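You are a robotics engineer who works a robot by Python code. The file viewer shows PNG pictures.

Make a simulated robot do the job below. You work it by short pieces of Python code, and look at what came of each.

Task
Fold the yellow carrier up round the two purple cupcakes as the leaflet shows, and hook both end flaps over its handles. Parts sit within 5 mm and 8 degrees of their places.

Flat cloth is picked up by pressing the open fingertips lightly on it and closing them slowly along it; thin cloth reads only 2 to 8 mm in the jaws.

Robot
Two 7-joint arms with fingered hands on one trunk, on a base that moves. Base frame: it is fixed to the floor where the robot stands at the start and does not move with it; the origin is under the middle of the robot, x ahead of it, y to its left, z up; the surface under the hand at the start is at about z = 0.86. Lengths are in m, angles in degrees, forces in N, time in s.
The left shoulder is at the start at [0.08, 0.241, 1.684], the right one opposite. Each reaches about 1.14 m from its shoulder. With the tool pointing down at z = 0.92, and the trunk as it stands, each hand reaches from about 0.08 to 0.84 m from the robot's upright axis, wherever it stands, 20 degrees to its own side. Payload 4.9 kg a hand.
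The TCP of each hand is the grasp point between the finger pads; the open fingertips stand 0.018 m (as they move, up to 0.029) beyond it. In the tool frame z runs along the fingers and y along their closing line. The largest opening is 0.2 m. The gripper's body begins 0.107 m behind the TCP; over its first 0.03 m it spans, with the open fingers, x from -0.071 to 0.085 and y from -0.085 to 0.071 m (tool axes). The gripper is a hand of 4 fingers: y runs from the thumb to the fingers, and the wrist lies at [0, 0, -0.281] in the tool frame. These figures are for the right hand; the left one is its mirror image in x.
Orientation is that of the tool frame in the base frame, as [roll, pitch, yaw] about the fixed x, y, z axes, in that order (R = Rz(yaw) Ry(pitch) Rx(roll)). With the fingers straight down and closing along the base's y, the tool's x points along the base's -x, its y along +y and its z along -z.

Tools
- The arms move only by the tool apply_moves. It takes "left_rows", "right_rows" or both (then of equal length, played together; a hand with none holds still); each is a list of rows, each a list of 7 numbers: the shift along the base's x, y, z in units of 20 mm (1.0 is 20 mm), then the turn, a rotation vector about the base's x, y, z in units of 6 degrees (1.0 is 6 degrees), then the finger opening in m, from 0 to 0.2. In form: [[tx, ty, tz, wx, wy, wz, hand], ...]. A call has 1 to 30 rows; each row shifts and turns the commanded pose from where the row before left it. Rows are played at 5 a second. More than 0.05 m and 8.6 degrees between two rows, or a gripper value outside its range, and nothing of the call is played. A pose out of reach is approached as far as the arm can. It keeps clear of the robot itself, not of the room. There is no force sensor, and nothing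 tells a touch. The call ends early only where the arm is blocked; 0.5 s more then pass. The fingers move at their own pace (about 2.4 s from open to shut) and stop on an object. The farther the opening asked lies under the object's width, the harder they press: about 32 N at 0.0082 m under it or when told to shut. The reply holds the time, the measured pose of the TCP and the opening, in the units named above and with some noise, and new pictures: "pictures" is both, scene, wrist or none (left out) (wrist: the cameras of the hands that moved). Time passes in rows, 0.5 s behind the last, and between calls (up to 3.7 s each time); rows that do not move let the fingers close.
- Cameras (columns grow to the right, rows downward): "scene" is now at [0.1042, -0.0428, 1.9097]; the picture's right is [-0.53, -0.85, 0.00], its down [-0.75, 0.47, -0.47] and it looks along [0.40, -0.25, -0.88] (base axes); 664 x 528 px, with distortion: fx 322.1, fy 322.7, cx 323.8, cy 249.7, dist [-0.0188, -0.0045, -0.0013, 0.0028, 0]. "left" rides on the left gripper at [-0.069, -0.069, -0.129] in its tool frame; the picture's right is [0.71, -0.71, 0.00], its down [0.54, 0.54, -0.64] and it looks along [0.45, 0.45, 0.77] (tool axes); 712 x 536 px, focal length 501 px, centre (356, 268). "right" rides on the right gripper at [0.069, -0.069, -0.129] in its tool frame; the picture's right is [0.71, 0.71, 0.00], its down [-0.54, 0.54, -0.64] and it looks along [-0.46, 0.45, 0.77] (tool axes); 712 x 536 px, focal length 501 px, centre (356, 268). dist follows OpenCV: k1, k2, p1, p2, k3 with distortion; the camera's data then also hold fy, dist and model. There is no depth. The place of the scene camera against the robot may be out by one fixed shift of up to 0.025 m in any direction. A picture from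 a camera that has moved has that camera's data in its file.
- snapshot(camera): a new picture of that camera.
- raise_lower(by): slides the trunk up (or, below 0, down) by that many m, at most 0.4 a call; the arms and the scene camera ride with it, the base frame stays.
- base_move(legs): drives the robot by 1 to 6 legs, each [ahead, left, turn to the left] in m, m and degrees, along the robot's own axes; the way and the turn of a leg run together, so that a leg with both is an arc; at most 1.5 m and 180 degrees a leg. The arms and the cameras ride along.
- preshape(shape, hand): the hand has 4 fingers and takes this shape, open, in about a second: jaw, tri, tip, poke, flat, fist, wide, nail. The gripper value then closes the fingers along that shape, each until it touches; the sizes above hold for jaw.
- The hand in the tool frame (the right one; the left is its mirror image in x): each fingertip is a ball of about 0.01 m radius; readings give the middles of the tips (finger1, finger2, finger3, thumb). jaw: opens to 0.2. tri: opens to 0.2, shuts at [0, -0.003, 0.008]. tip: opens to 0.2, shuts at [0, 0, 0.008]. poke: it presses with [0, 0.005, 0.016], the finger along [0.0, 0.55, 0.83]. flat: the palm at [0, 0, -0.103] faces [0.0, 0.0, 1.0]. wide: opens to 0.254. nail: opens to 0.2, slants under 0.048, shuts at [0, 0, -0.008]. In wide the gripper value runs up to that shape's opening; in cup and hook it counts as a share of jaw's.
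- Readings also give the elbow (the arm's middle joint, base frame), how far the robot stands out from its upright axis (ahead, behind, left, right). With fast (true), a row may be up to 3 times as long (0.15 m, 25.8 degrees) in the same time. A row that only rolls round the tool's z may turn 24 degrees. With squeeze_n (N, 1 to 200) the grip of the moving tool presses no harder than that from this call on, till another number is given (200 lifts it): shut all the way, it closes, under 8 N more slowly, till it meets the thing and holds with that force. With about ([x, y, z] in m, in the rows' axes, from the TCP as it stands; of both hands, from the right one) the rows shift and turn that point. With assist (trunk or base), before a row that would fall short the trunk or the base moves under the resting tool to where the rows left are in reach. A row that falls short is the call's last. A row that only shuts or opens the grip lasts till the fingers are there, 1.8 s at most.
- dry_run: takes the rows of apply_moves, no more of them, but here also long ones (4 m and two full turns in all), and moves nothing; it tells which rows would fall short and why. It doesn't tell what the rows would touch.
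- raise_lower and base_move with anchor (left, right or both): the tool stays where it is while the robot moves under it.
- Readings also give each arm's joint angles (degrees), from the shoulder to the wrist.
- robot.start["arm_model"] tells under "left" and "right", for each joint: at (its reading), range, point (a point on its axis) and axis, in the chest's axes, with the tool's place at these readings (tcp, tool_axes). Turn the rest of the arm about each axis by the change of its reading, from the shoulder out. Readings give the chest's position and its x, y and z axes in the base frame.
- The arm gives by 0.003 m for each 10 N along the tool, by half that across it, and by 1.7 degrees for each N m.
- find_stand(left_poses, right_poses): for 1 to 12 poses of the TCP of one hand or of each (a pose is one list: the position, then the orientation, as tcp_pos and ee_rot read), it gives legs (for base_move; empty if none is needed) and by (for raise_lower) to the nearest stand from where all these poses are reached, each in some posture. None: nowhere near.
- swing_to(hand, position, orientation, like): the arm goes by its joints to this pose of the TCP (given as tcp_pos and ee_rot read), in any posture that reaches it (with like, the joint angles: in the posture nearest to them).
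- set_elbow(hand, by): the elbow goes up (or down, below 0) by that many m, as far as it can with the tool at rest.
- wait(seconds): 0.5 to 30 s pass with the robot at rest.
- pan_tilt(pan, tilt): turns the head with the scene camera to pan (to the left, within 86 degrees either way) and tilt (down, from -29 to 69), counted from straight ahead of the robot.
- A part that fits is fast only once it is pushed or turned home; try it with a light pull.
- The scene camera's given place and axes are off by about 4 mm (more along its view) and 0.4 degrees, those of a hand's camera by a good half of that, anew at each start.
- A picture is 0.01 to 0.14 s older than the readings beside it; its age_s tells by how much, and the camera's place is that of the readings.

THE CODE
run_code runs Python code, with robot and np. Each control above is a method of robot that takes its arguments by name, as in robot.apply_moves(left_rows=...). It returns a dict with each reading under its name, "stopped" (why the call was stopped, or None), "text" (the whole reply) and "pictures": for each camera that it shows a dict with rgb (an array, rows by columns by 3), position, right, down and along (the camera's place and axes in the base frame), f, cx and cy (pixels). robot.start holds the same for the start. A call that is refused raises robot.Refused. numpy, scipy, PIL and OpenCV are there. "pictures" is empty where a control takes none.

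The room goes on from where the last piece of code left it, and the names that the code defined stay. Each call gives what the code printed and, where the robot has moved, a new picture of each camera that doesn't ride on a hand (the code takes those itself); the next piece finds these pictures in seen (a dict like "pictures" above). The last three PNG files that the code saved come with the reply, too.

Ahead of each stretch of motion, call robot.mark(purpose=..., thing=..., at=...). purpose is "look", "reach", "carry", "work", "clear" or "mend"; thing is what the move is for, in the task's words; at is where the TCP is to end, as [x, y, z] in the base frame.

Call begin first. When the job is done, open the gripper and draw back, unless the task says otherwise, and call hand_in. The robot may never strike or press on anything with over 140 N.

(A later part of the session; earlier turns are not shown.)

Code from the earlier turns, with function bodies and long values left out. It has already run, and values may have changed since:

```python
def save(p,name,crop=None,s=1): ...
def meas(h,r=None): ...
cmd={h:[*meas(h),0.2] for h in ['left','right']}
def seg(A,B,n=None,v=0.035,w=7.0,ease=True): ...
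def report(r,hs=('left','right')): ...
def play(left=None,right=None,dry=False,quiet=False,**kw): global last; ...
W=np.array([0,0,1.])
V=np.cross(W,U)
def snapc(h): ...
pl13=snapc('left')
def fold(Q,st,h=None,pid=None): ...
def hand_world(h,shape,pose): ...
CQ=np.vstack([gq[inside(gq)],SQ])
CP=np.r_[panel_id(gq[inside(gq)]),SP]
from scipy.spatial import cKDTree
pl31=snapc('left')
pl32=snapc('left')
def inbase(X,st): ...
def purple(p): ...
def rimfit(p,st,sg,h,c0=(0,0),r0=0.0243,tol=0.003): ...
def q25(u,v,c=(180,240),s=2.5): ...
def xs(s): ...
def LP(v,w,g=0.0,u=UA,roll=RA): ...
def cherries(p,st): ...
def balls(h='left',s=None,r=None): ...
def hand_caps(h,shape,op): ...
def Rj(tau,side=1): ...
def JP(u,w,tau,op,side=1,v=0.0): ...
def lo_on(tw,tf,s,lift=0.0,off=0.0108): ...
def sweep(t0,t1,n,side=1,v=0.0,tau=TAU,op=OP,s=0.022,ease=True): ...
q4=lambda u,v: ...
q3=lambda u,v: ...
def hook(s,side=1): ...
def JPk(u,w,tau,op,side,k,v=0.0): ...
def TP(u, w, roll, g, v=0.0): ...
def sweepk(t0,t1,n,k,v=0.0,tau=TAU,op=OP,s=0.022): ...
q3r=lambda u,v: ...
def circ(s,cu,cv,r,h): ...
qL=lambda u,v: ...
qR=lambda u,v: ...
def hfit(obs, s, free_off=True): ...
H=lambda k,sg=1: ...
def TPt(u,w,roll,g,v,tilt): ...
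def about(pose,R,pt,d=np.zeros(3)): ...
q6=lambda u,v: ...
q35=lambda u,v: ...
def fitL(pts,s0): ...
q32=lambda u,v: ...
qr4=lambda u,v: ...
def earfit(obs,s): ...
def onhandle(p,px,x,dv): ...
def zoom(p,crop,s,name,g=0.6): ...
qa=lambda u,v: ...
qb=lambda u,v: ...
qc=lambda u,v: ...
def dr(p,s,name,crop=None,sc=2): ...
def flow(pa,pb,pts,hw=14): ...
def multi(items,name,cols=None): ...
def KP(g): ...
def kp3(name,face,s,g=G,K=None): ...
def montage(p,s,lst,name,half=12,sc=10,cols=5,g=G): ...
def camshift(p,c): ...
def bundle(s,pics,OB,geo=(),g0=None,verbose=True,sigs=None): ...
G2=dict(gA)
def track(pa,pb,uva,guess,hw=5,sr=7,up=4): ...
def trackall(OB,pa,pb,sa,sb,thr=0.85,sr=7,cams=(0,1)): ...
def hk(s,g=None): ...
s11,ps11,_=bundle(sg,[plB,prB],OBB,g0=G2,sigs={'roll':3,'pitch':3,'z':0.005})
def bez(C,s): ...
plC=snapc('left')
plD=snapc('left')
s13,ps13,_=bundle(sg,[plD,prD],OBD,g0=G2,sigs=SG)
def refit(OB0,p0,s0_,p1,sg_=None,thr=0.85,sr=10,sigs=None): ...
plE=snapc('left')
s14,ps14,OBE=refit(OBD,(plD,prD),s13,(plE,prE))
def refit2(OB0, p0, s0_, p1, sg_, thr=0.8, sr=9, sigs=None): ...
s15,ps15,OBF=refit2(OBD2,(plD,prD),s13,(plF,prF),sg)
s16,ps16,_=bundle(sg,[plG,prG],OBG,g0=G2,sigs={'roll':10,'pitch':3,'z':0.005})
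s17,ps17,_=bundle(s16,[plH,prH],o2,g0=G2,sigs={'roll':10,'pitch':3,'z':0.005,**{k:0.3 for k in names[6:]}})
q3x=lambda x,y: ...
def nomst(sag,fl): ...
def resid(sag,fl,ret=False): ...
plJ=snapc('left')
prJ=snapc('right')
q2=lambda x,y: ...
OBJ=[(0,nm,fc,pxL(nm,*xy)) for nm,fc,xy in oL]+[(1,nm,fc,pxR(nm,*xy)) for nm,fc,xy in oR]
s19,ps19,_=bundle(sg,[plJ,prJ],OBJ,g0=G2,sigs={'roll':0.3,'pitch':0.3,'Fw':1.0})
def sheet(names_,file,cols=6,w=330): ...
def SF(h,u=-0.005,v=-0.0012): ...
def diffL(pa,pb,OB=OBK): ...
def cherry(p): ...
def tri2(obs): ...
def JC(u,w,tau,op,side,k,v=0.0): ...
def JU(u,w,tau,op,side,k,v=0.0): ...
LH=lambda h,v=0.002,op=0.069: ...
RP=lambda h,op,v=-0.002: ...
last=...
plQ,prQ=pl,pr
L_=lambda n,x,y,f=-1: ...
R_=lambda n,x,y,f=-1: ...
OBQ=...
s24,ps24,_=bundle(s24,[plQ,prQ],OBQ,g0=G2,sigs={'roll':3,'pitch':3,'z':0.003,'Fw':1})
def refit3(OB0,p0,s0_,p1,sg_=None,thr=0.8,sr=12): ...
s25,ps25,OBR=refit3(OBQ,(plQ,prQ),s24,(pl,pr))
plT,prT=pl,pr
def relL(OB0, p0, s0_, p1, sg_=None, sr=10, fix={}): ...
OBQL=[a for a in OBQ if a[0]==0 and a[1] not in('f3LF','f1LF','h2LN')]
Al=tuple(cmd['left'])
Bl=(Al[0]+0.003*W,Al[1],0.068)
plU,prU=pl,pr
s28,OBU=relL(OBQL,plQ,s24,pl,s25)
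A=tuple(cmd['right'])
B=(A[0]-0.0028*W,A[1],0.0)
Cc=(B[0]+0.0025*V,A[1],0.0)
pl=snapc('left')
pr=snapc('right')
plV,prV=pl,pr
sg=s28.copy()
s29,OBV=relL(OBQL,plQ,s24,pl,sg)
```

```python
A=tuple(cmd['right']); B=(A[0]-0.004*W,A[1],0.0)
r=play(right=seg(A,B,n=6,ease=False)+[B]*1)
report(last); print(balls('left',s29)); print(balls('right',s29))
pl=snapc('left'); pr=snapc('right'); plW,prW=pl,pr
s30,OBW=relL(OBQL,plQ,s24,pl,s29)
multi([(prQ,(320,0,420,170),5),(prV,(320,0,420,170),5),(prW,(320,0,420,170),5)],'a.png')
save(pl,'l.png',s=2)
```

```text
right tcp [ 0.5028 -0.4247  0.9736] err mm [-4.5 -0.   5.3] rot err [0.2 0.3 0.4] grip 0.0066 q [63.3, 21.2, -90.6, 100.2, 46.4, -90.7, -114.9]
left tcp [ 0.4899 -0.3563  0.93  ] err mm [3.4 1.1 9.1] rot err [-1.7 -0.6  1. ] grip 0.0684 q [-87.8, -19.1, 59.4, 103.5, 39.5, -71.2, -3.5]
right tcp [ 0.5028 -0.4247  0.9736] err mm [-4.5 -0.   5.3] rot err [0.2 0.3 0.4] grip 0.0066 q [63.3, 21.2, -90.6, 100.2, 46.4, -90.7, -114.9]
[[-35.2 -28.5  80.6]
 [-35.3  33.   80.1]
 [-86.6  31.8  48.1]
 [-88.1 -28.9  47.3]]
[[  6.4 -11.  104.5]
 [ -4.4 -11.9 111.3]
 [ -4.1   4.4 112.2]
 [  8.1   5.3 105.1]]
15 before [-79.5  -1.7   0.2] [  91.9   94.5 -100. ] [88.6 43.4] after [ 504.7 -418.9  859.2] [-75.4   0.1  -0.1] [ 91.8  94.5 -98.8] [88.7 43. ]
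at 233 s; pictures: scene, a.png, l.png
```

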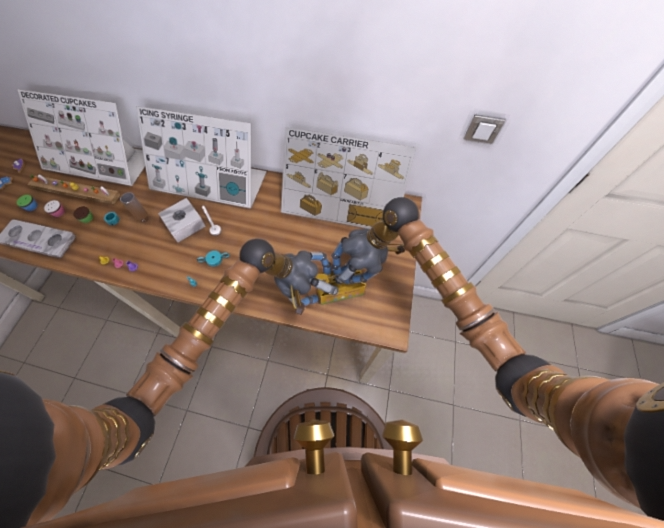

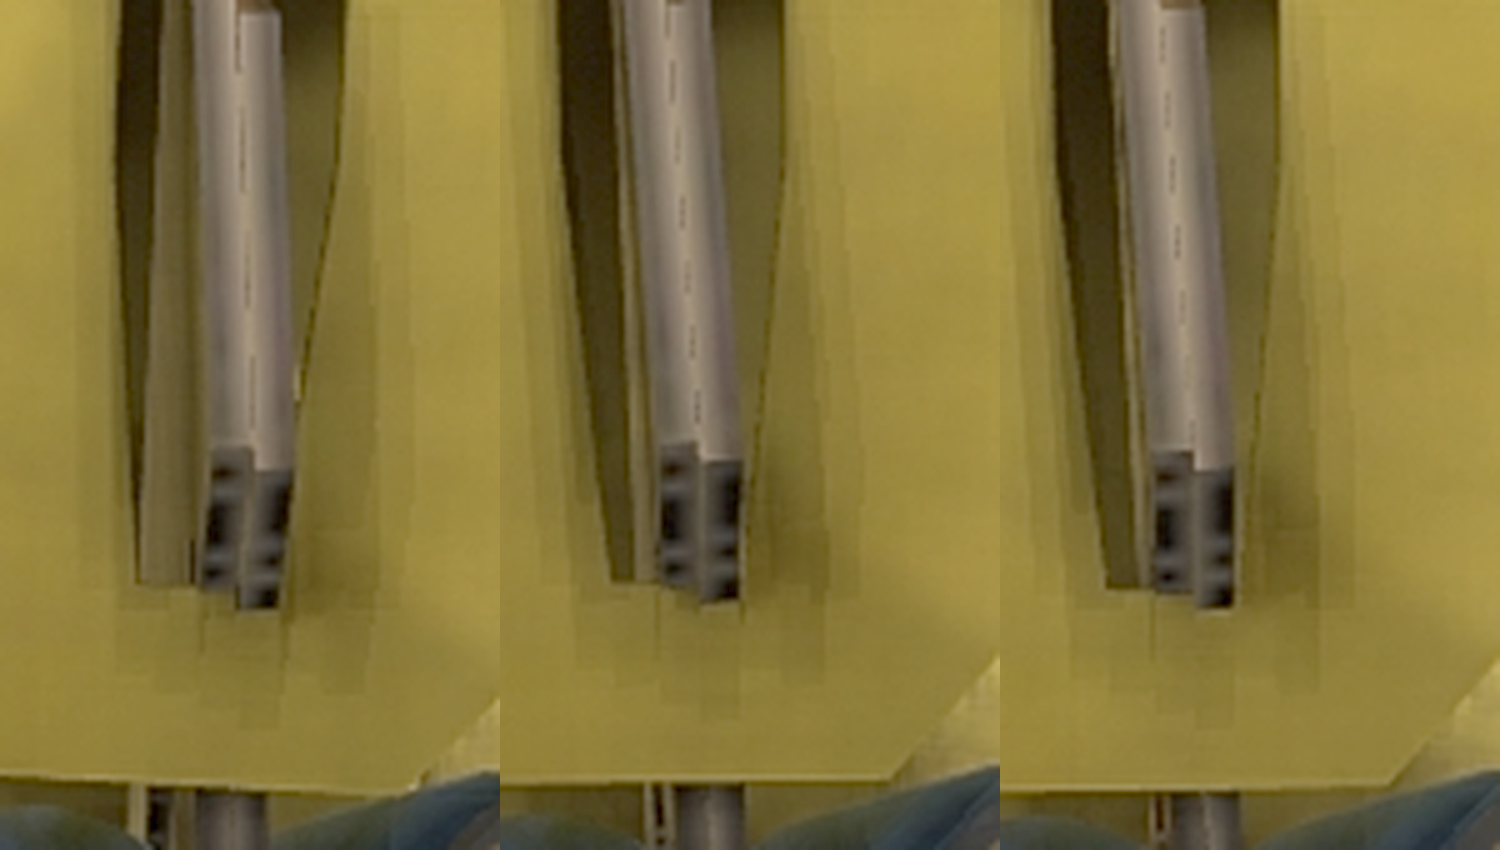

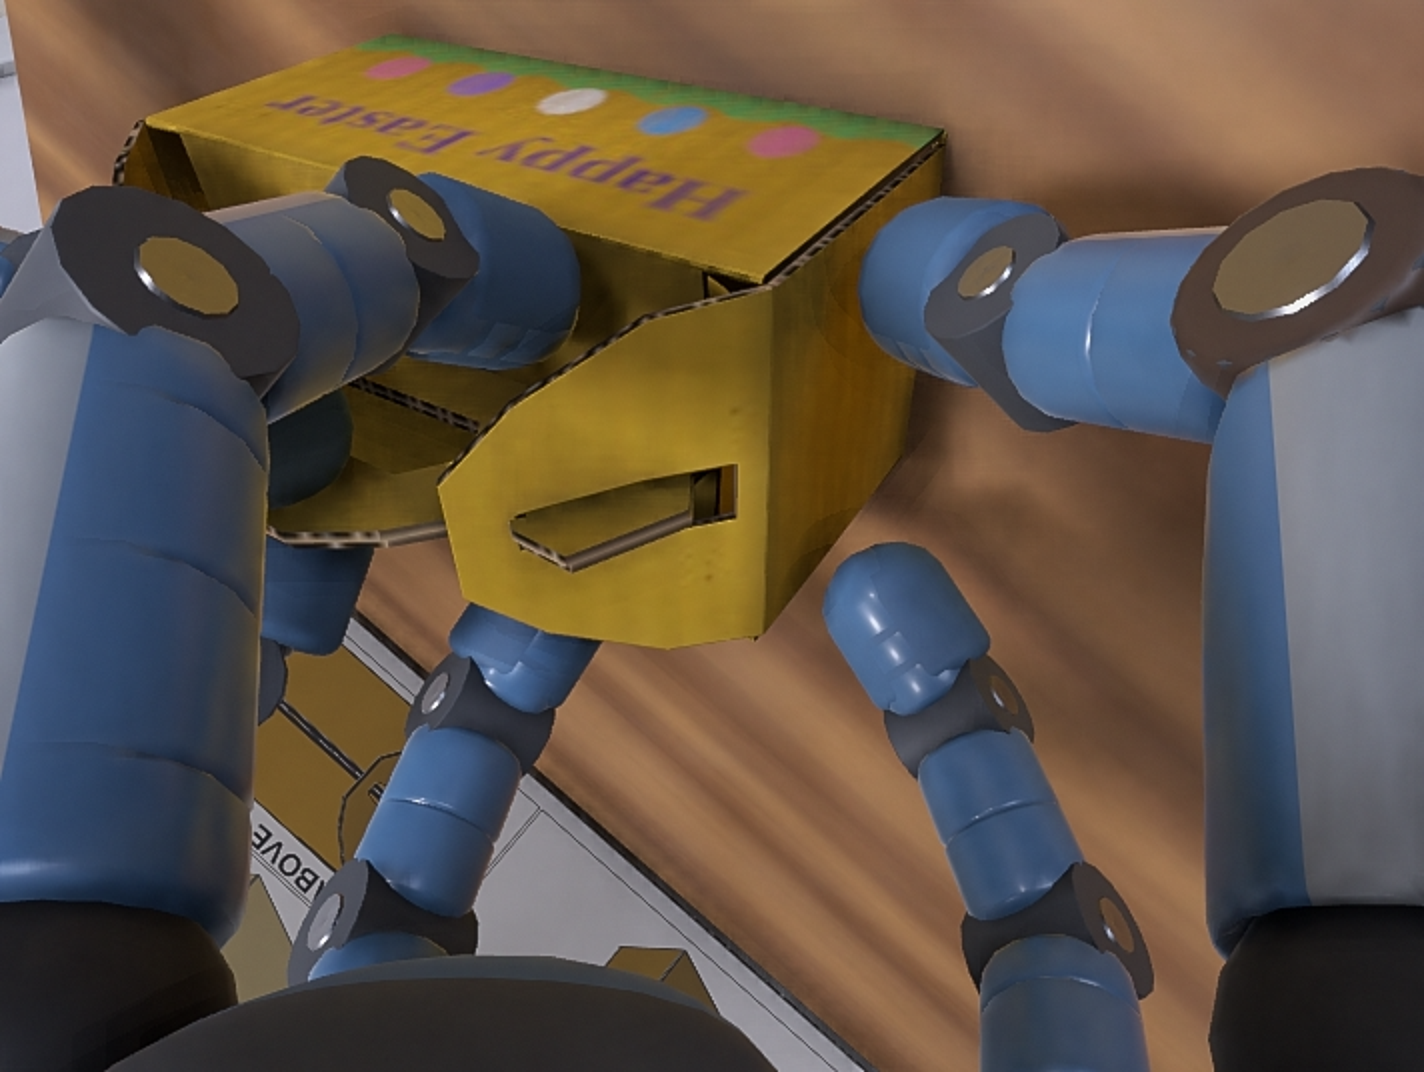

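```python
Pm,Rm=meas('left')
Cm=np.c_[plW['right'],plW['down'],plW['along']]; Rt=Rm.T@Cm; pt=Rm.T@(np.array(plW['position'])-Pm)
Pr_,Rr_=meas('right')
Cr=np.c_[prW['right'],prW['down'],prW['along']]; Rtr=Rr_.T@Cr; ptr=Rr_.T@(np.array(prW['position'])-Pr_)
def pose_of(p,h='left'):
    Cc_=np.c_[p['right'],p['down'],p['along']]; R=Cc_@(Rt if h=='left' else Rtr).T; return np.array(p['position'])-R@(pt if h=='left' else ptr),R
for nm,s_ in (('B',s11),('C',s13),('D',s14),('E',s15),('F',s16),('G',s17)):
    P,R=pose_of(globals()['pl'+nm]); P2,R2=pose_of(globals()['pr'+nm],'right')
    out=[]
    for op in (0.07,0.08,0.09):
        X,rad,idn=hand_world('left','jaw',(P,R,op)); Cw=fold(CQ,s_,0,CP)[0]
        d=(cKDTree(Cw[CP==10]).query(X)[0]-rad-0.001); 
        tips=inbase(P+np.array([[0,-(op/2+0.01),0.008],[op/2+0.01,0,0.008]])@R.T,s_)*1000
        out.append((op,round(d.min()*1000,1),int(idn[d.argmin()]),tips.round(0).tolist()))
    print(nm,'Ltcp',P.round(4),'Rtcp',P2.round(4),(inbase(P2[None],s_)*1000).round(0),out)
multi([(plC,(330,40,712,400),2),(plD,(330,40,712,400),2),(plE,(330,40,712,400),2)],'f.png')
```

```text
B Ltcp [ 0.4977 -0.3416  0.9791] Rtcp [ 0.5102 -0.4204  0.9804] [[ 13.  -3. 114.]] [(0.07, np.float64(6.2), 23, [[-82.0, -27.0, 84.0], [-80.0, 37.0, 85.0]]), (0.08, np.float64(6.1), 33, [[-84.0, -30.0, 81.0], [-82.0, 40.0, 82.0]]), (0.09, np.float64(6.2), 33, [[-86.0, -34.0, 78.0], [-84.0, 44.0, 79.0]])]
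C Ltcp [ 0.5062 -0.3858  0.9852] Rtcp [ 0.5102 -0.4193  0.9727] [[ 13.  -3. 113.]] [(0.07, np.float64(2.1), 31, [[-22.0, -30.0, 92.0], [-22.0, 34.0, 93.0]]), (0.08, np.float64(3.6), 31, [[-23.0, -34.0, 89.0], [-23.0, 37.0, 89.0]]), (0.09, np.float64(5.5), 31, [[-25.0, -37.0, 86.0], [-24.0, 41.0, 86.0]])]
D Ltcp [ 0.5053 -0.3843  0.9764] Rtcp [ 0.5101 -0.4193  0.9725] [[ 13.  -4. 111.]] [(0.07, np.float64(0.9), 31, [[-25.0, -32.0, 83.0], [-24.0, 32.0, 83.0]]), (0.08, np.float64(3.2), 31, [[-27.0, -35.0, 80.0], [-25.0, 35.0, 80.0]]), (0.09, np.float64(5.5), 31, [[-28.0, -39.0, 76.0], [-26.0, 39.0, 76.0]])]
E Ltcp [ 0.507  -0.3864  0.9765] Rtcp [ 0.5114 -0.4185  0.975 ] [[ 13.  -3. 112.]] [(0.07, np.float64(0.3), 31, [[-23.0, -30.0, 82.0], [-22.0, 34.0, 82.0]]), (0.08, np.float64(2.0), 31, [[-25.0, -34.0, 79.0], [-23.0, 37.0, 79.0]]), (0.09, np.float64(4.3), 31, [[-26.0, -37.0, 75.0], [-24.0, 41.0, 75.0]])]
F Ltcp [ 0.5056 -0.3856  0.9767] Rtcp [ 0.5115 -0.4195  0.9783] [[ 13.  -6. 113.]] [(0.07, np.float64(1.1), 31, [[-25.0, -31.0, 77.0], [-24.0, 32.0, 84.0]]), (0.08, np.float64(3.3), 31, [[-26.0, -34.0, 74.0], [-25.0, 36.0, 81.0]]), (0.09, np.float64(5.2), 31, [[-27.0, -38.0, 70.0], [-26.0, 40.0, 78.0]])]
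G Ltcp [ 0.5032 -0.3869  0.9715] Rtcp [ 0.5136 -0.4203  0.9789] [[ 14.  -4. 113.]] [(0.07, np.float64(-2.1), 21, [[-23.0, -34.0, 69.0], [-25.0, 29.0, 77.0]]), (0.08, np.float64(0.6), 21, [[-24.0, -37.0, 65.0], [-27.0, 33.0, 75.0]]), (0.09, np.float64(3.1), 21, [[-25.0, -40.0, 62.0], [-28.0, 37.0, 72.0]])]
at 233 s; pictures: none, as the robot has not moved
```

View /workdir/runs/start0/f.png

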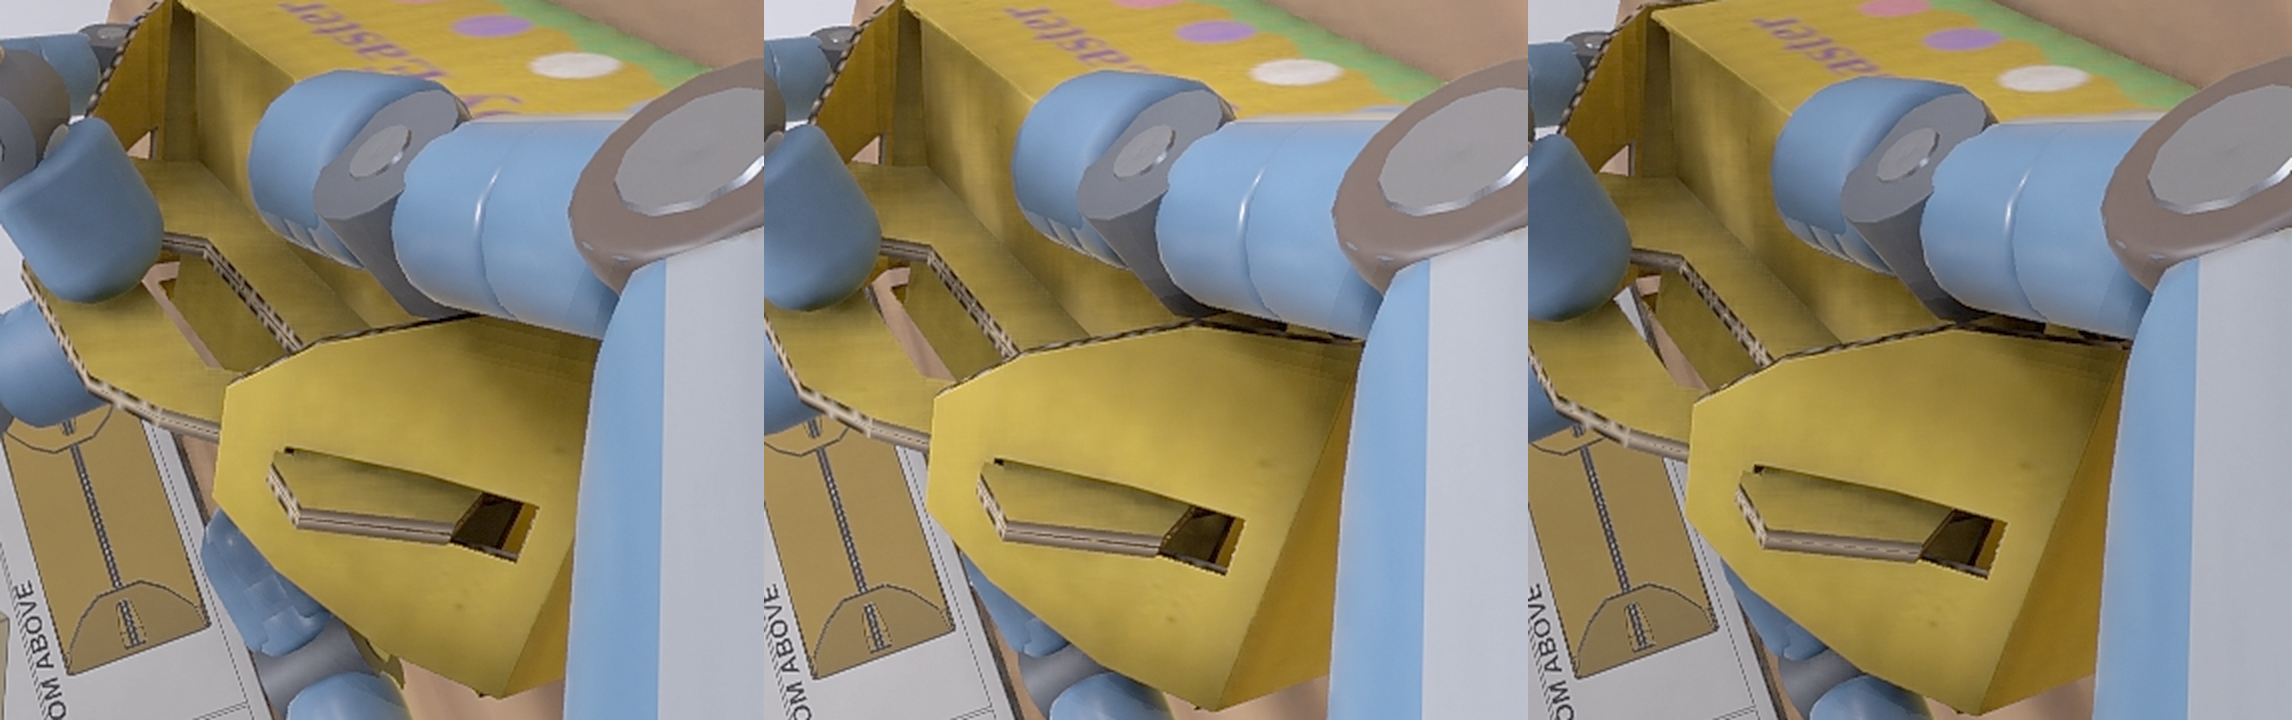

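```python
A=tuple(cmd['right']); B=(A[0]+0.005*W-0.0025*V,A[1],0.0); Cc=(B[0],A[1],0.036)
Al=tuple(cmd['left']); Bl=(Al[0]+0.003*W+0.004*V,Al[1],0.068)
robot.mark(purpose='clear',thing='yellow carrier handles',at=[float(x) for x in B[0]])
r=play(left=seg(Al,Bl,n=3,ease=False),right=seg(A,B,n=3,ease=False)+[Cc]*3,squeeze_n=200)
print(balls('left',s30)); print(balls('right',s30))
pl=snapc('left'); pr=snapc('right'); plX,prX=pl,pr
s31,OBX=relL(OBQL,plQ,s24,pl,s30)
multi([(prQ,(320,0,420,170),5),(prW,(320,0,420,170),5),(prX,(320,0,420,170),5)],'a.png')
save(pl,'l.png',s=2); save(pr,'r.png',s=2)
```

```text
left tcp [ 0.4906 -0.3562  0.9308] err mm [0.2 0.3 6.9] rot err [-1.3  0.2  0.2] grip 0.0688 q [-88.8, -18.2, 61.2, 103.0, 39.7, -73.2, -4.7]
right tcp [ 0.5032 -0.4241  0.9726] err mm [-1.7  1.1 -0.7] rot err [0.2 0.2 0.1] grip 0.0371 q [64.2, 20.9, -91.4, 100.7, 45.8, -90.9, -114.6]
[[-34.7 -30.6  80.7]
 [-32.3  32.3  80.7]
 [-84.8  32.2  48.5]
 [-87.8 -28.5  48.8]]
[[ 18.3 -22.8  96.9]
 [-17.4 -21.1 114.4]
 [-16.1  18.  113.5]
 [ 18.9  18.3  97.7]]
11 before [-79.5  -1.6   0.4] [ 91.9  95.6 -99. ] [88.5 43.2] after [ 503.9 -419.9  858.4] [-75.8   0.4   0.2] [ 91.6  96.6 -98.4] [88.6 41.6]
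at 236 s; pictures: scene, a.png, l.png, r.png
```

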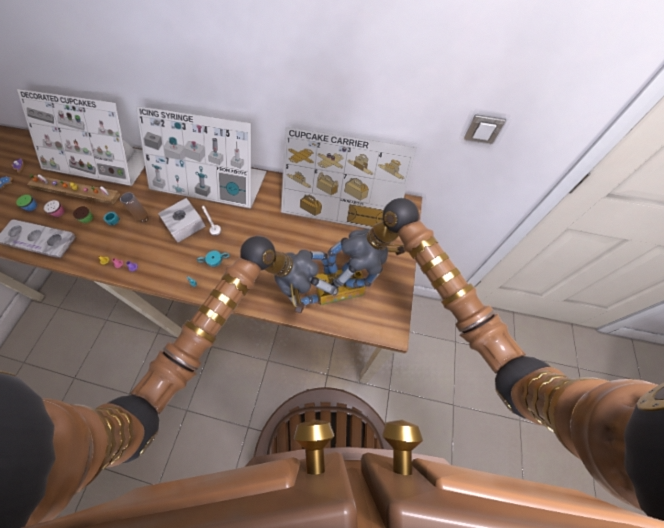

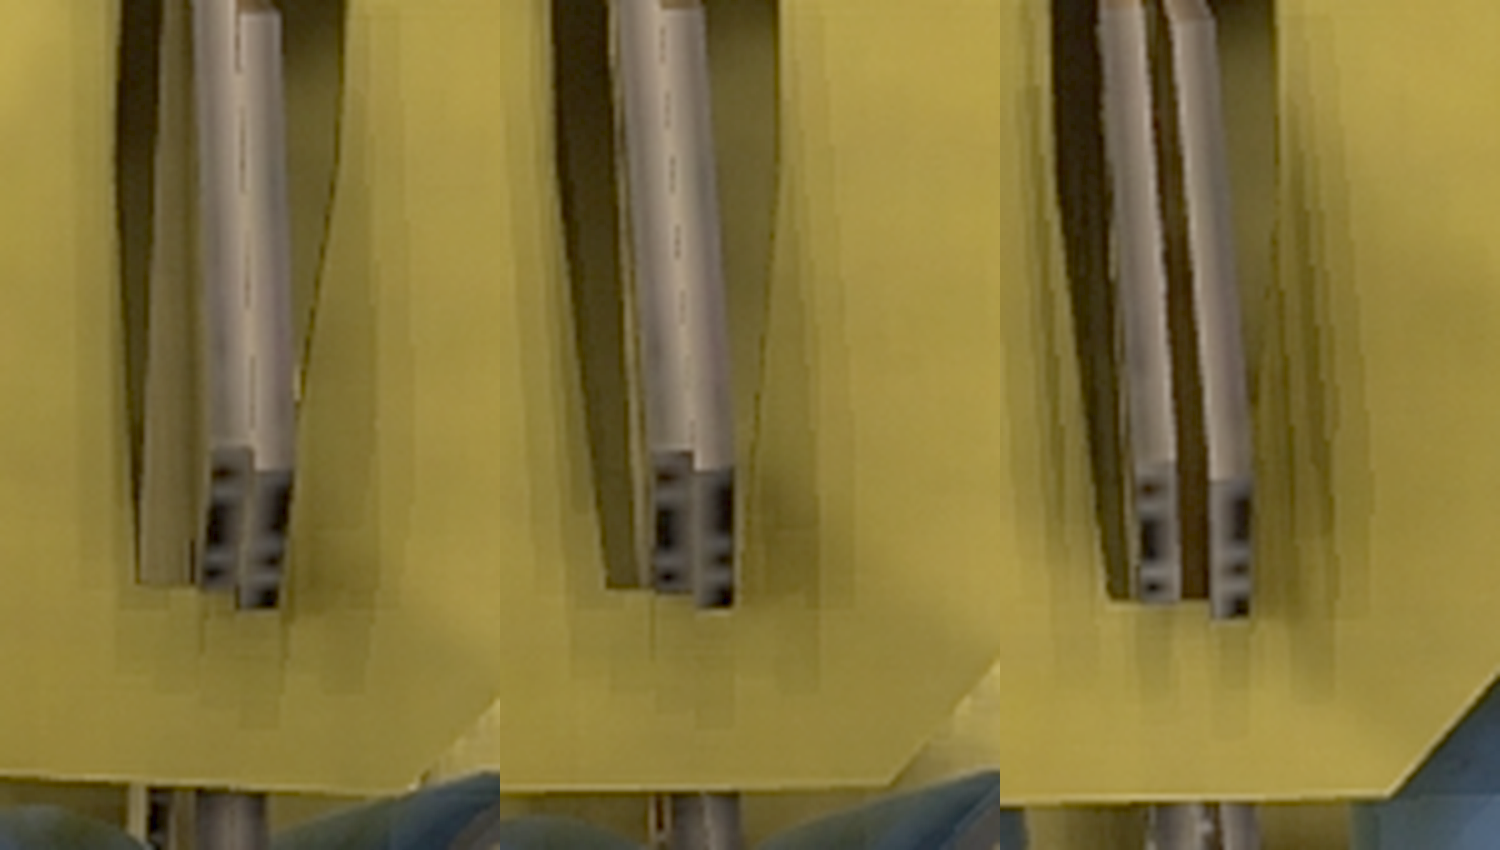

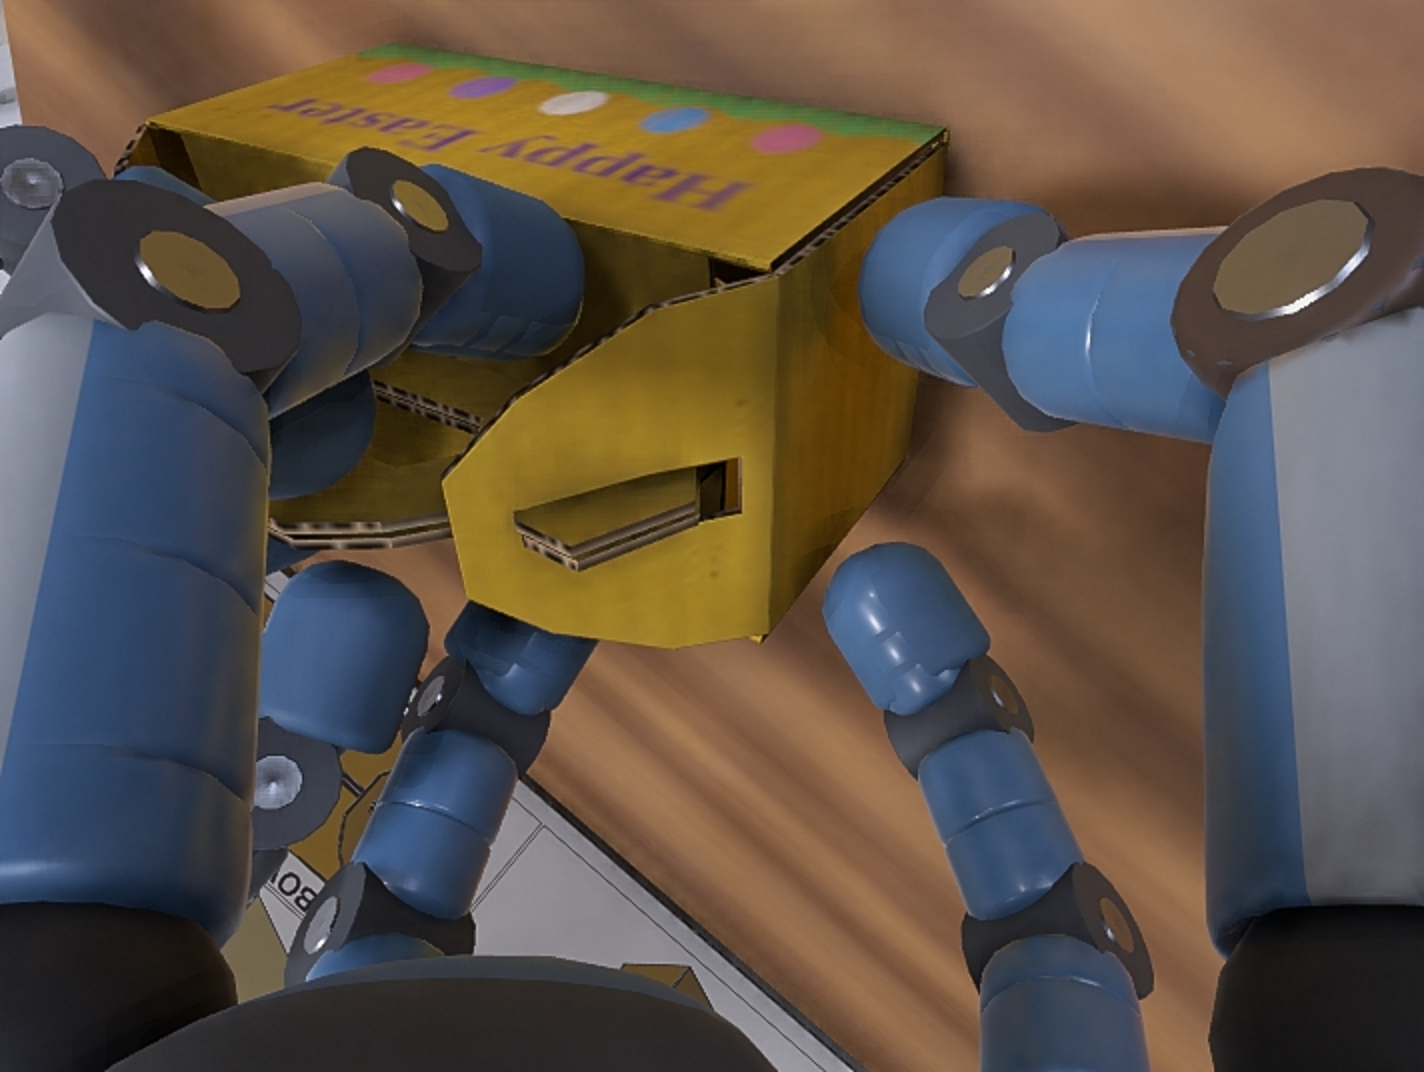

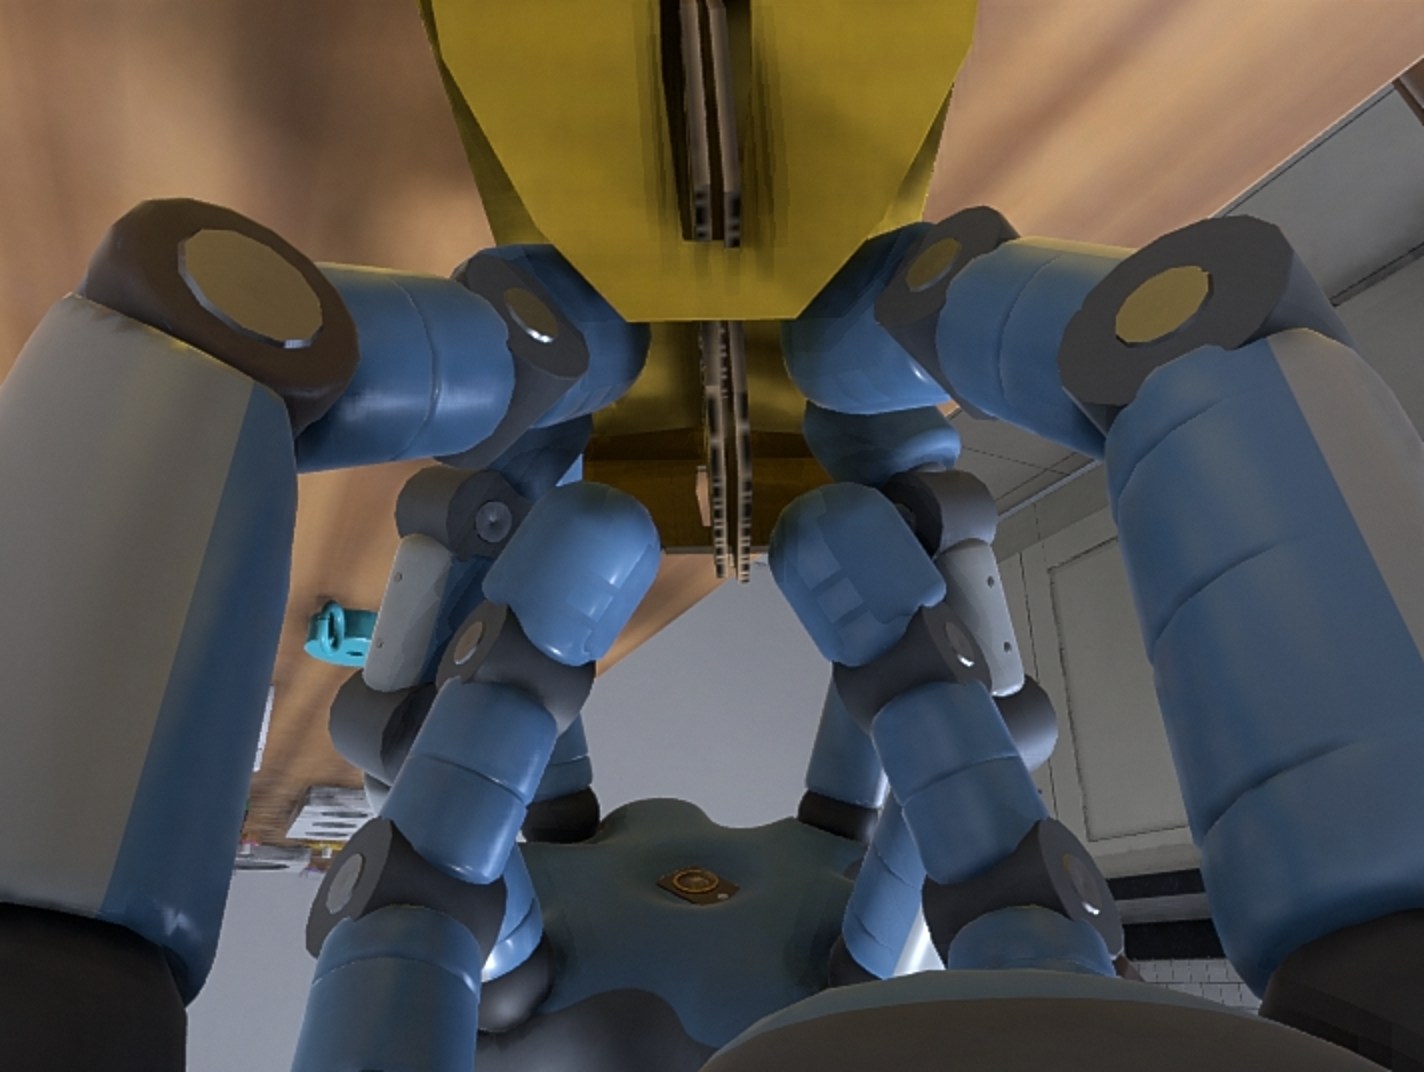

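```python
sg=s31.copy(); sg[6:9]=[88.1,99,-92.5]; sg[9:12]=[91.7,94.3,-100]; sg[12:16]=[89,43,88.7,43]
o=trackall(OBQ,(plQ,prQ),(plX,prX),s24,sg,thr=0.8,sr=10,cams=(0,))
o+=[(1,'f3RF',-1,np.array([622,320])/2-0.25),(1,'f3RN',-1,np.array([798,317])/2-0.25),(1,'s3RF',-1,np.array([684,240])/2-0.25)]
s31,ps31,_=bundle(sg,[plX,prX],o,g0=G2,sigs={'roll':1,'pitch':1,'z':0.002,'Fw':1,'Fr':1,'Fh':1,'Rw':0.5,'Rf':1})
lstL=[('w0LN',-1),('w1LN',-1),('w1RN',-1),('r0RN',-1),('r0LN',-1),('f1LN',-1),('f2LN',-1),('f3LN',-1),('f3LF',-1),('f1LF',-1),('b1LF',-1),('b1LN',-1),('s1LN',-1),('s1LF',-1),('e1LN',-1),('e2LN',-1),('e3LN',-1),('e1LF',1),('e2LF',1),('h1LN',-1),('h1LF',1),('w0RN',-1),('w1LF',-1),('b0LF',-1)]
lstR=[('f3RF',-1),('f3RN',-1),('f2RF',-1),('f2RN',-1),('f1RF',-1),('f1RN',-1),('s3RF',-1),('e2RF',-1),('e2RN',-1),('e3RF',-1),('e3RN',-1),('h2LF',-1),('h2LN',-1),('h1RF',-1),('h1RN',-1),('s1LF',1),('r1LF',-1),('r1LN',-1)]
pxL=montage(ps31[0],s31,lstL,'a.png',g=G2,cols=6); pxR=montage(ps31[1],s31,lstR,'b.png',g=G2,cols=6)
```

```text
{'x': (0.5027, 0.0013), 'y': (-0.42, 0.0015), 'z': (0.8591, 0.0011), 'yaw': (-75.9, 0.3), 'roll': (0.4, 0.3), 'pitch': (-0.0, 0.3), 'Fw': (88.1, 1.0), 'Fr': (99.0, 1.0), 'Fh': (-92.5, 1.0), 'Nw': (91.6, 0.2), 'Nr': (94.4, 0.5), 'Nh': (-99.4, 0.4), 'Rw': (89.0, 0.5), 'Rf': (42.9, 1.0), 'Lw': (88.9, 0.2), 'Lf': (41.8, 0.5)}
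cams [array([-0.7,  0.1,  0.5]), array([ 0.8, -0.1, -0.9])] {}
[('w0LN', [1.1, 0.4]), ('r0RN', [-1.4, 0.2]), ('f3LF', [1.5, 0.4]), ('e1LN', [-1.4, 0.4]), ('e3LN', [-1.6, -1.4]), ('h2LN', [3.4, -0.2]), ('f3RF', [1.7, 0.6]), ('s3RF', [-0.7, -1.9])] rms 0.9659999654597586
crease F,N [ 4.4 61.7] [-0.2 62.3] bar F,N [  0.7 107.5] [ -2.9 108.2] roof sag F,N 7.1 6.0
at 236 s; pictures: a.png, b.png
```

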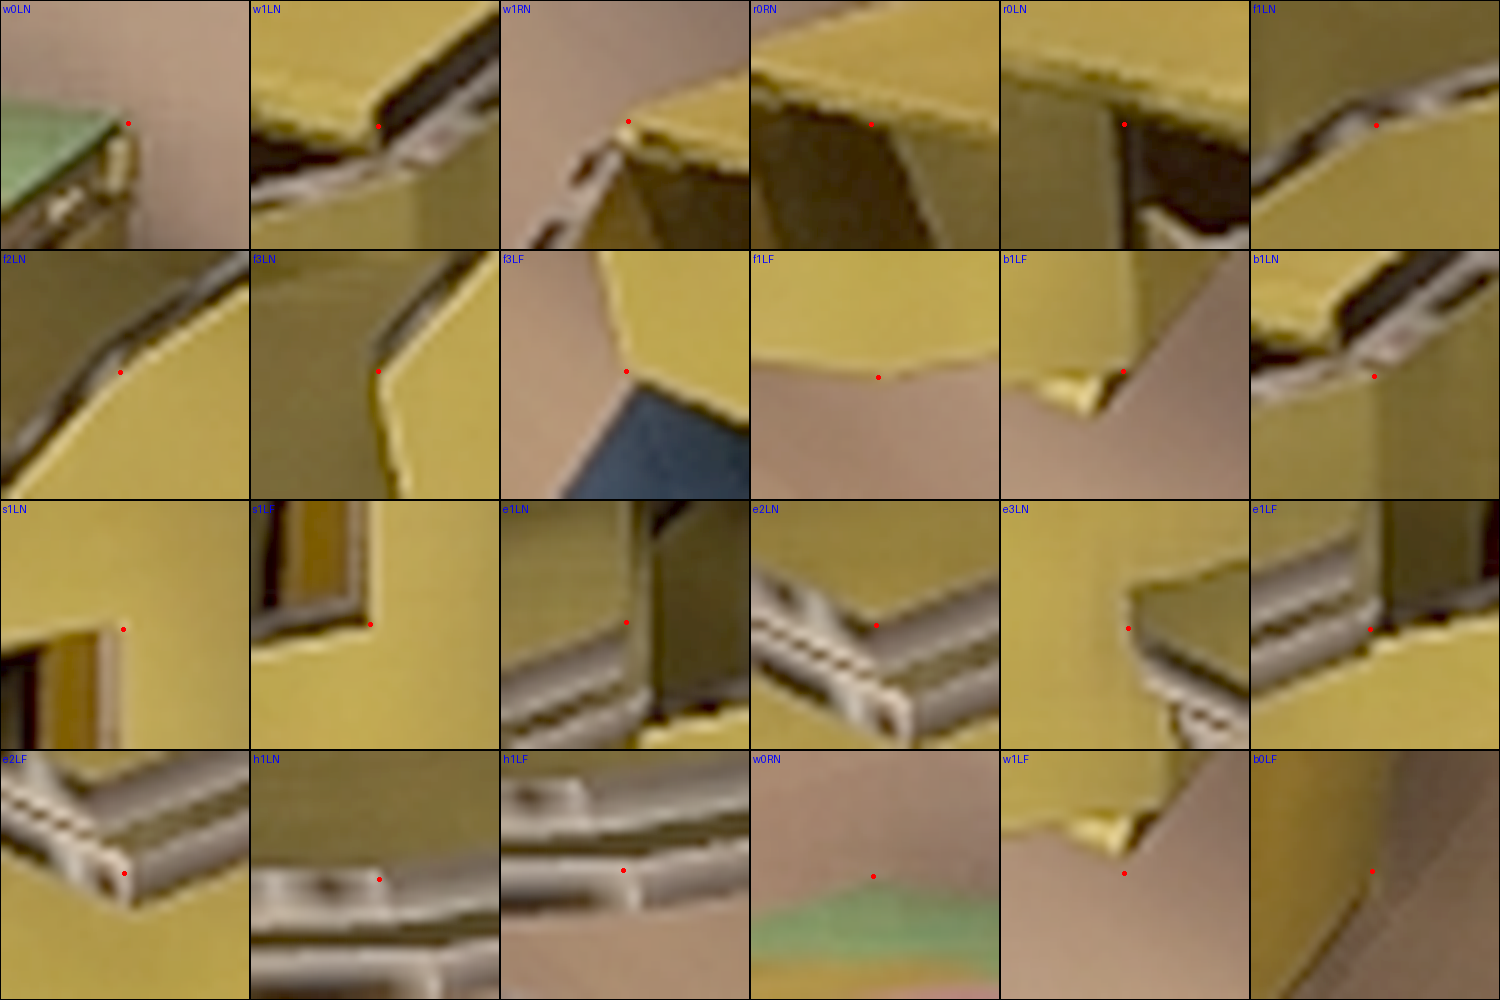

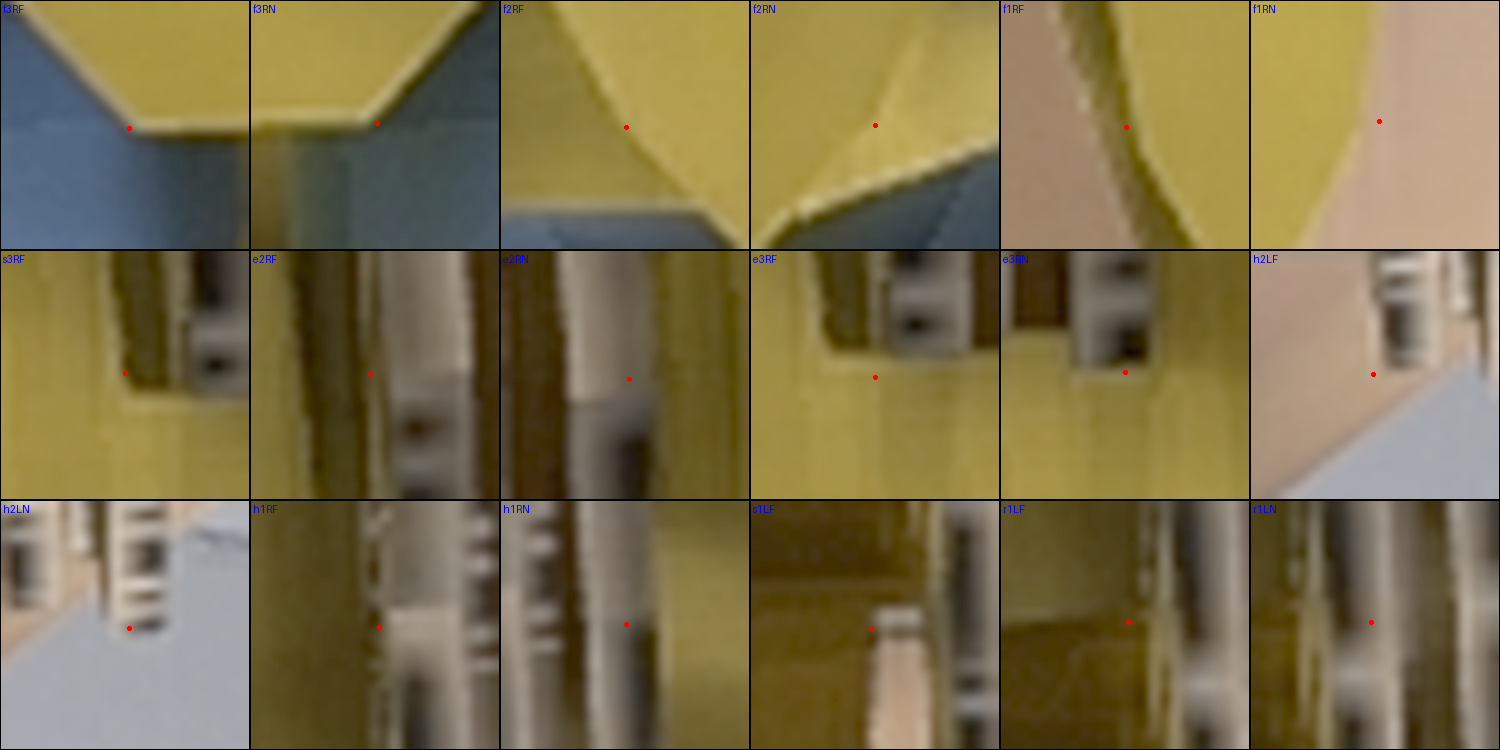

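```python
OBX=[L_('w0LN',122,117),L_('w1LN',374,120),L_('w1RN',626,122),L_('r0RN',885,128),L_('r0LN',1120,118),L_('f1LN',1378,122),L_('f2LN',125,370),L_('f3LN',375,380),L_('f3LF',625,372),L_('f1LF',880,378),L_('b1LF',1130,372),L_('b1LN',1378,375),
     L_('s1LN',120,626),L_('s1LF',370,626),L_('e1LN',628,626),L_('e2LN',872,622),L_('e3LN',1135,640),L_('e1LF',1378,640,1),L_('e2LF',132,902,1),L_('h1LN',377,872),L_('h1LF',635,905,1),L_('w0RN',873,880),L_('w1LF',1120,858),L_('b0LF',1375,885),
     R_('f3RF',135,132),R_('f3RN',372,122),R_('f2RF',630,135),R_('f2RN',868,128),R_('f1RF',1135,140),R_('f1RN',1362,135),R_('s3RF',130,390),R_('e2RF',392,373),R_('e2RN',650,400),R_('e3RF',890,352),R_('e3RN',1148,365),R_('h2LF',1380,368),R_('h2LN',168,632),R_('h1RF',388,608),R_('h1RN',658,622)]
for th in (0.0015,0.002):
    TH=th
    s31,ps31,_=bundle(s31,[plX,prX],OBX,g0=G2,sigs={'roll':1,'pitch':1,'z':0.002}); hk(s31)
    sJ,_,_=bundle(s19,[plJ,prJ],OBJ,g0=G2,sigs={'roll':1,'pitch':1,'z':0.002}); hk(sJ)
TH=0.0015
s31,ps31,_=bundle(s31,[plX,prX],OBX,g0=G2,sigs={'roll':1,'pitch':1,'z':0.002},verbose=False)
```

```text
{'x': (0.5027, 0.0013), 'y': (-0.4195, 0.0013), 'z': (0.8589, 0.001), 'yaw': (-75.8, 0.2), 'roll': (0.3, 0.2), 'pitch': (-0.0, 0.2), 'Fw': (88.7, 0.3), 'Fr': (98.1, 0.4), 'Fh': (-93.1, 0.6), 'Nw': (91.3, 0.1), 'Nr': (93.8, 0.3), 'Nh': (-99.0, 0.3), 'Rw': (89.6, 0.3), 'Rf': (41.6, 1.4), 'Lw': (89.2, 0.1), 'Lf': (42.0, 0.4)}
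cams [array([-1. , -0.1,  0.3]), array([ 1. ,  0.1, -0.2])] {}
[('w1LN', [1.1, 0.2]), ('r0RN', [-1.5, 0.0]), ('r0LN', [1.0, 0.2]), ('e3LN', [-1.0, -1.0]), ('e1LF', [-0.2, -1.3]), ('e2LF', [-0.2, -2.0]), ('h1LF', [-0.6, -1.8]), ('w1LF', [1.4, 0.4]), ('b0LF', [0.3, -1.4]), ('s3RF', [-0.3, -1.1]), ('e2RF', [-1.4, -0.6]), ('e2RN', [0.6, -1.9]), ('e3RF', [-0.6, 1.8]), ('h1RF', [-0.4, 1.0])] rms 0.7411642129271591
crease F,N [ 3.6 61.9] [-0.5 62.9] bar F,N [  0.6 107.8] [ -3.6 108.8] roof sag F,N 6.8 5.1
R hinge [70.6 66.9] [('e3F', np.float64(39.9), np.float64(2.9)), ('h1F', np.float64(58.8), np.float64(-1.2)), ('e3N', np.float64(40.7), np.float64(3.6)), ('h1N', np.float64(59.5), np.float64(-0.5))]
L hinge [-71.1  66.9] [('e3F', np.float64(40.3), np.float64(2.5)), ('h1F', np.float64(59.1), np.float64(-1.7)), ('e3N', np.float64(41.1), np.float64(3.1)), ('h1N', np.float64(59.9), np.float64(-1.0))]
{'x': (0.5042, 0.0013), 'y': (-0.4171, 0.0012), 'z': (0.8598, 0.001), 'yaw': (-75.8, 0.2), 'roll': (0.1, 0.2), 'pitch': (0.0, 0.2), 'Fw': (87.6, 0.2), 'Fr': (98.5, 0.4), 'Fh': (-92.4, 0.5), 'Nw': (92.0, 0.2), 'Nr': (94.0, 0.4), 'Nh': (-100.6, 0.5), 'Rw': (88.7, 0.3), 'Rf': (43.3, 0.6), 'Lw': (86.9, 0.3), 'Lf': (45.7, 1.8)}
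cams [array([-0.9,  0.3,  0.2]), array([ 0.9, -0.3, -0.1])] {}
[('b1LF', [-1.1, 0.1]), ('o1RN', [1.3, -0.2]), ('r1LF', [-0.0, 1.2])] rms 0.4579276328288553
crease F,N [ 4.9 62.2] [ 0.2 62.4] bar F,N [  1.8 108.1] [ -3.5 108.2] roof sag F,N 6.2 6.0
R hinge [71.7 66.9] [('e3F', np.float64(40.9), np.float64(2.9)), ('h1F', np.float64(59.8), np.float64(-1.0)), ('e3N', np.float64(41.0), np.float64(3.0)), ('h1N', np.float64(59.8), np.float64(-0.9))]
L hinge [-73.7  66.8] [('e3F', np.float64(42.3), np.float64(1.9)), ('h1F', np.float64(61.2), np.float64(-1.8)), ('e3N', np.float64(42.4), np.float64(1.9)), ('h1N', np.float64(61.3), np.float64(-1.7))]
{'x': (0.5029, 0.0013), 'y': (-0.4196, 0.0013), 'z': (0.8588, 0.001), 'yaw': (-75.8, 0.2), 'roll': (0.4, 0.2), 'pitch': (-0.1, 0.2), 'Fw': (88.8, 0.3), 'Fr': (97.6, 0.5), 'Fh': (-92.5, 0.7), 'Nw': (91.4, 0.1), 'Nr': (93.4, 0.4), 'Nh': (-98.4, 0.4), 'Rw': (89.9, 0.3), 'Rf': (41.2, 1.5), 'Lw': (89.4, 0.1), 'Lf': (41.8, 0.5)}
cams [array([-1. , -0.1,  0.3]), array([ 1. ,  0.1, -0.3])] {}
[('w1LN', [1.5, -0.4]), ('r0RN', [-1.6, 0.6]), ('f1LN', [-0.4, 1.0]), ('e1LF', [-0.3, -2.1]), ('e2LF', [-0.3, -3.0]), ('h1LN', [-0.4, 1.1]), ('h1LF', [-0.9, -2.9]), ('w1LF', [1.5, 0.6]), ('b0LF', [0.5, -1.2]), ('s3RF', [-0.3, -1.1]), ('e2RF', [-1.6, -0.5]), ('e2RN', [0.8, -1.9]), ('e3RF', [-0.8, 1.8]), ('h1RF', [-0.5, 1.1])] rms 0.8778829136812818
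crease F,N [ 3.5 61.9] [-0.5 62.9] bar F,N [  0.4 107.8] [ -3.4 108.8] roof sag F,N 6.4 4.7
R hinge [70.3 66.7] [('e3F', np.float64(39.9), np.float64(3.2)), ('h1F', np.float64(58.8), np.float64(-0.9)), ('e3N', np.float64(40.7), np.float64(3.9)), ('h1N', np.float64(59.5), np.float64(-0.3))]
L hinge [-70.9  66.7] [('e3F', np.float64(40.3), np.float64(2.8)), ('h1F', np.float64(59.1), np.float64(-1.3)), ('e3N', np.float64(41.1), np.float64(3.5)), ('h1N', np.float64(59.9), np.float64(-0.6))]
{'x': (0.5041, 0.0013), 'y': (-0.417, 0.0012), 'z': (0.8597, 0.001), 'yaw': (-75.9, 0.2), 'roll': (0.1, 0.2), 'pitch': (0.1, 0.2), 'Fw': (87.7, 0.2), 'Fr': (98.2, 0.4), 'Fh': (-91.9, 0.5), 'Nw': (91.9, 0.2), 'Nr': (93.8, 0.4), 'Nh': (-100.5, 0.5), 'Rw': (88.8, 0.3), 'Rf': (42.9, 0.6), 'Lw': (87.3, 0.3), 'Lf': (46.8, 1.8)}
cams [array([-1.1,  0.5,  0.2]), array([ 1.1, -0.5, -0. ])] {}
[('r0RN', [-1.2, -0.1]), ('e1LN', [0.0, -1.1]), ('o1RN', [1.3, -0.5]), ('r1LF', [-0.2, 1.7])] rms 0.5297412007449552
crease F,N [ 4.8 62.1] [ 0.1 62.3] bar F,N [  1.6 108. ] [ -3.7 108.1] roof sag F,N 5.9 5.7
R hinge [71.6 66.6] [('e3F', np.float64(41.0), np.float64(2.9)), ('h1F', np.float64(59.8), np.float64(-1.1)), ('e3N', np.float64(41.0), np.float64(2.9)), ('h1N', np.float64(59.9), np.float64(-1.0))]
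L hinge [-73.3  66.6] [('e3F', np.float64(42.1), np.float64(3.4)), ('h1F', np.float64(61.1), np.float64(0.3)), ('e3N', np.float64(42.1), np.float64(3.5)), ('h1N', np.float64(61.1), np.float64(0.3))]
at 236 s; pictures: none, as the robot has not moved
```

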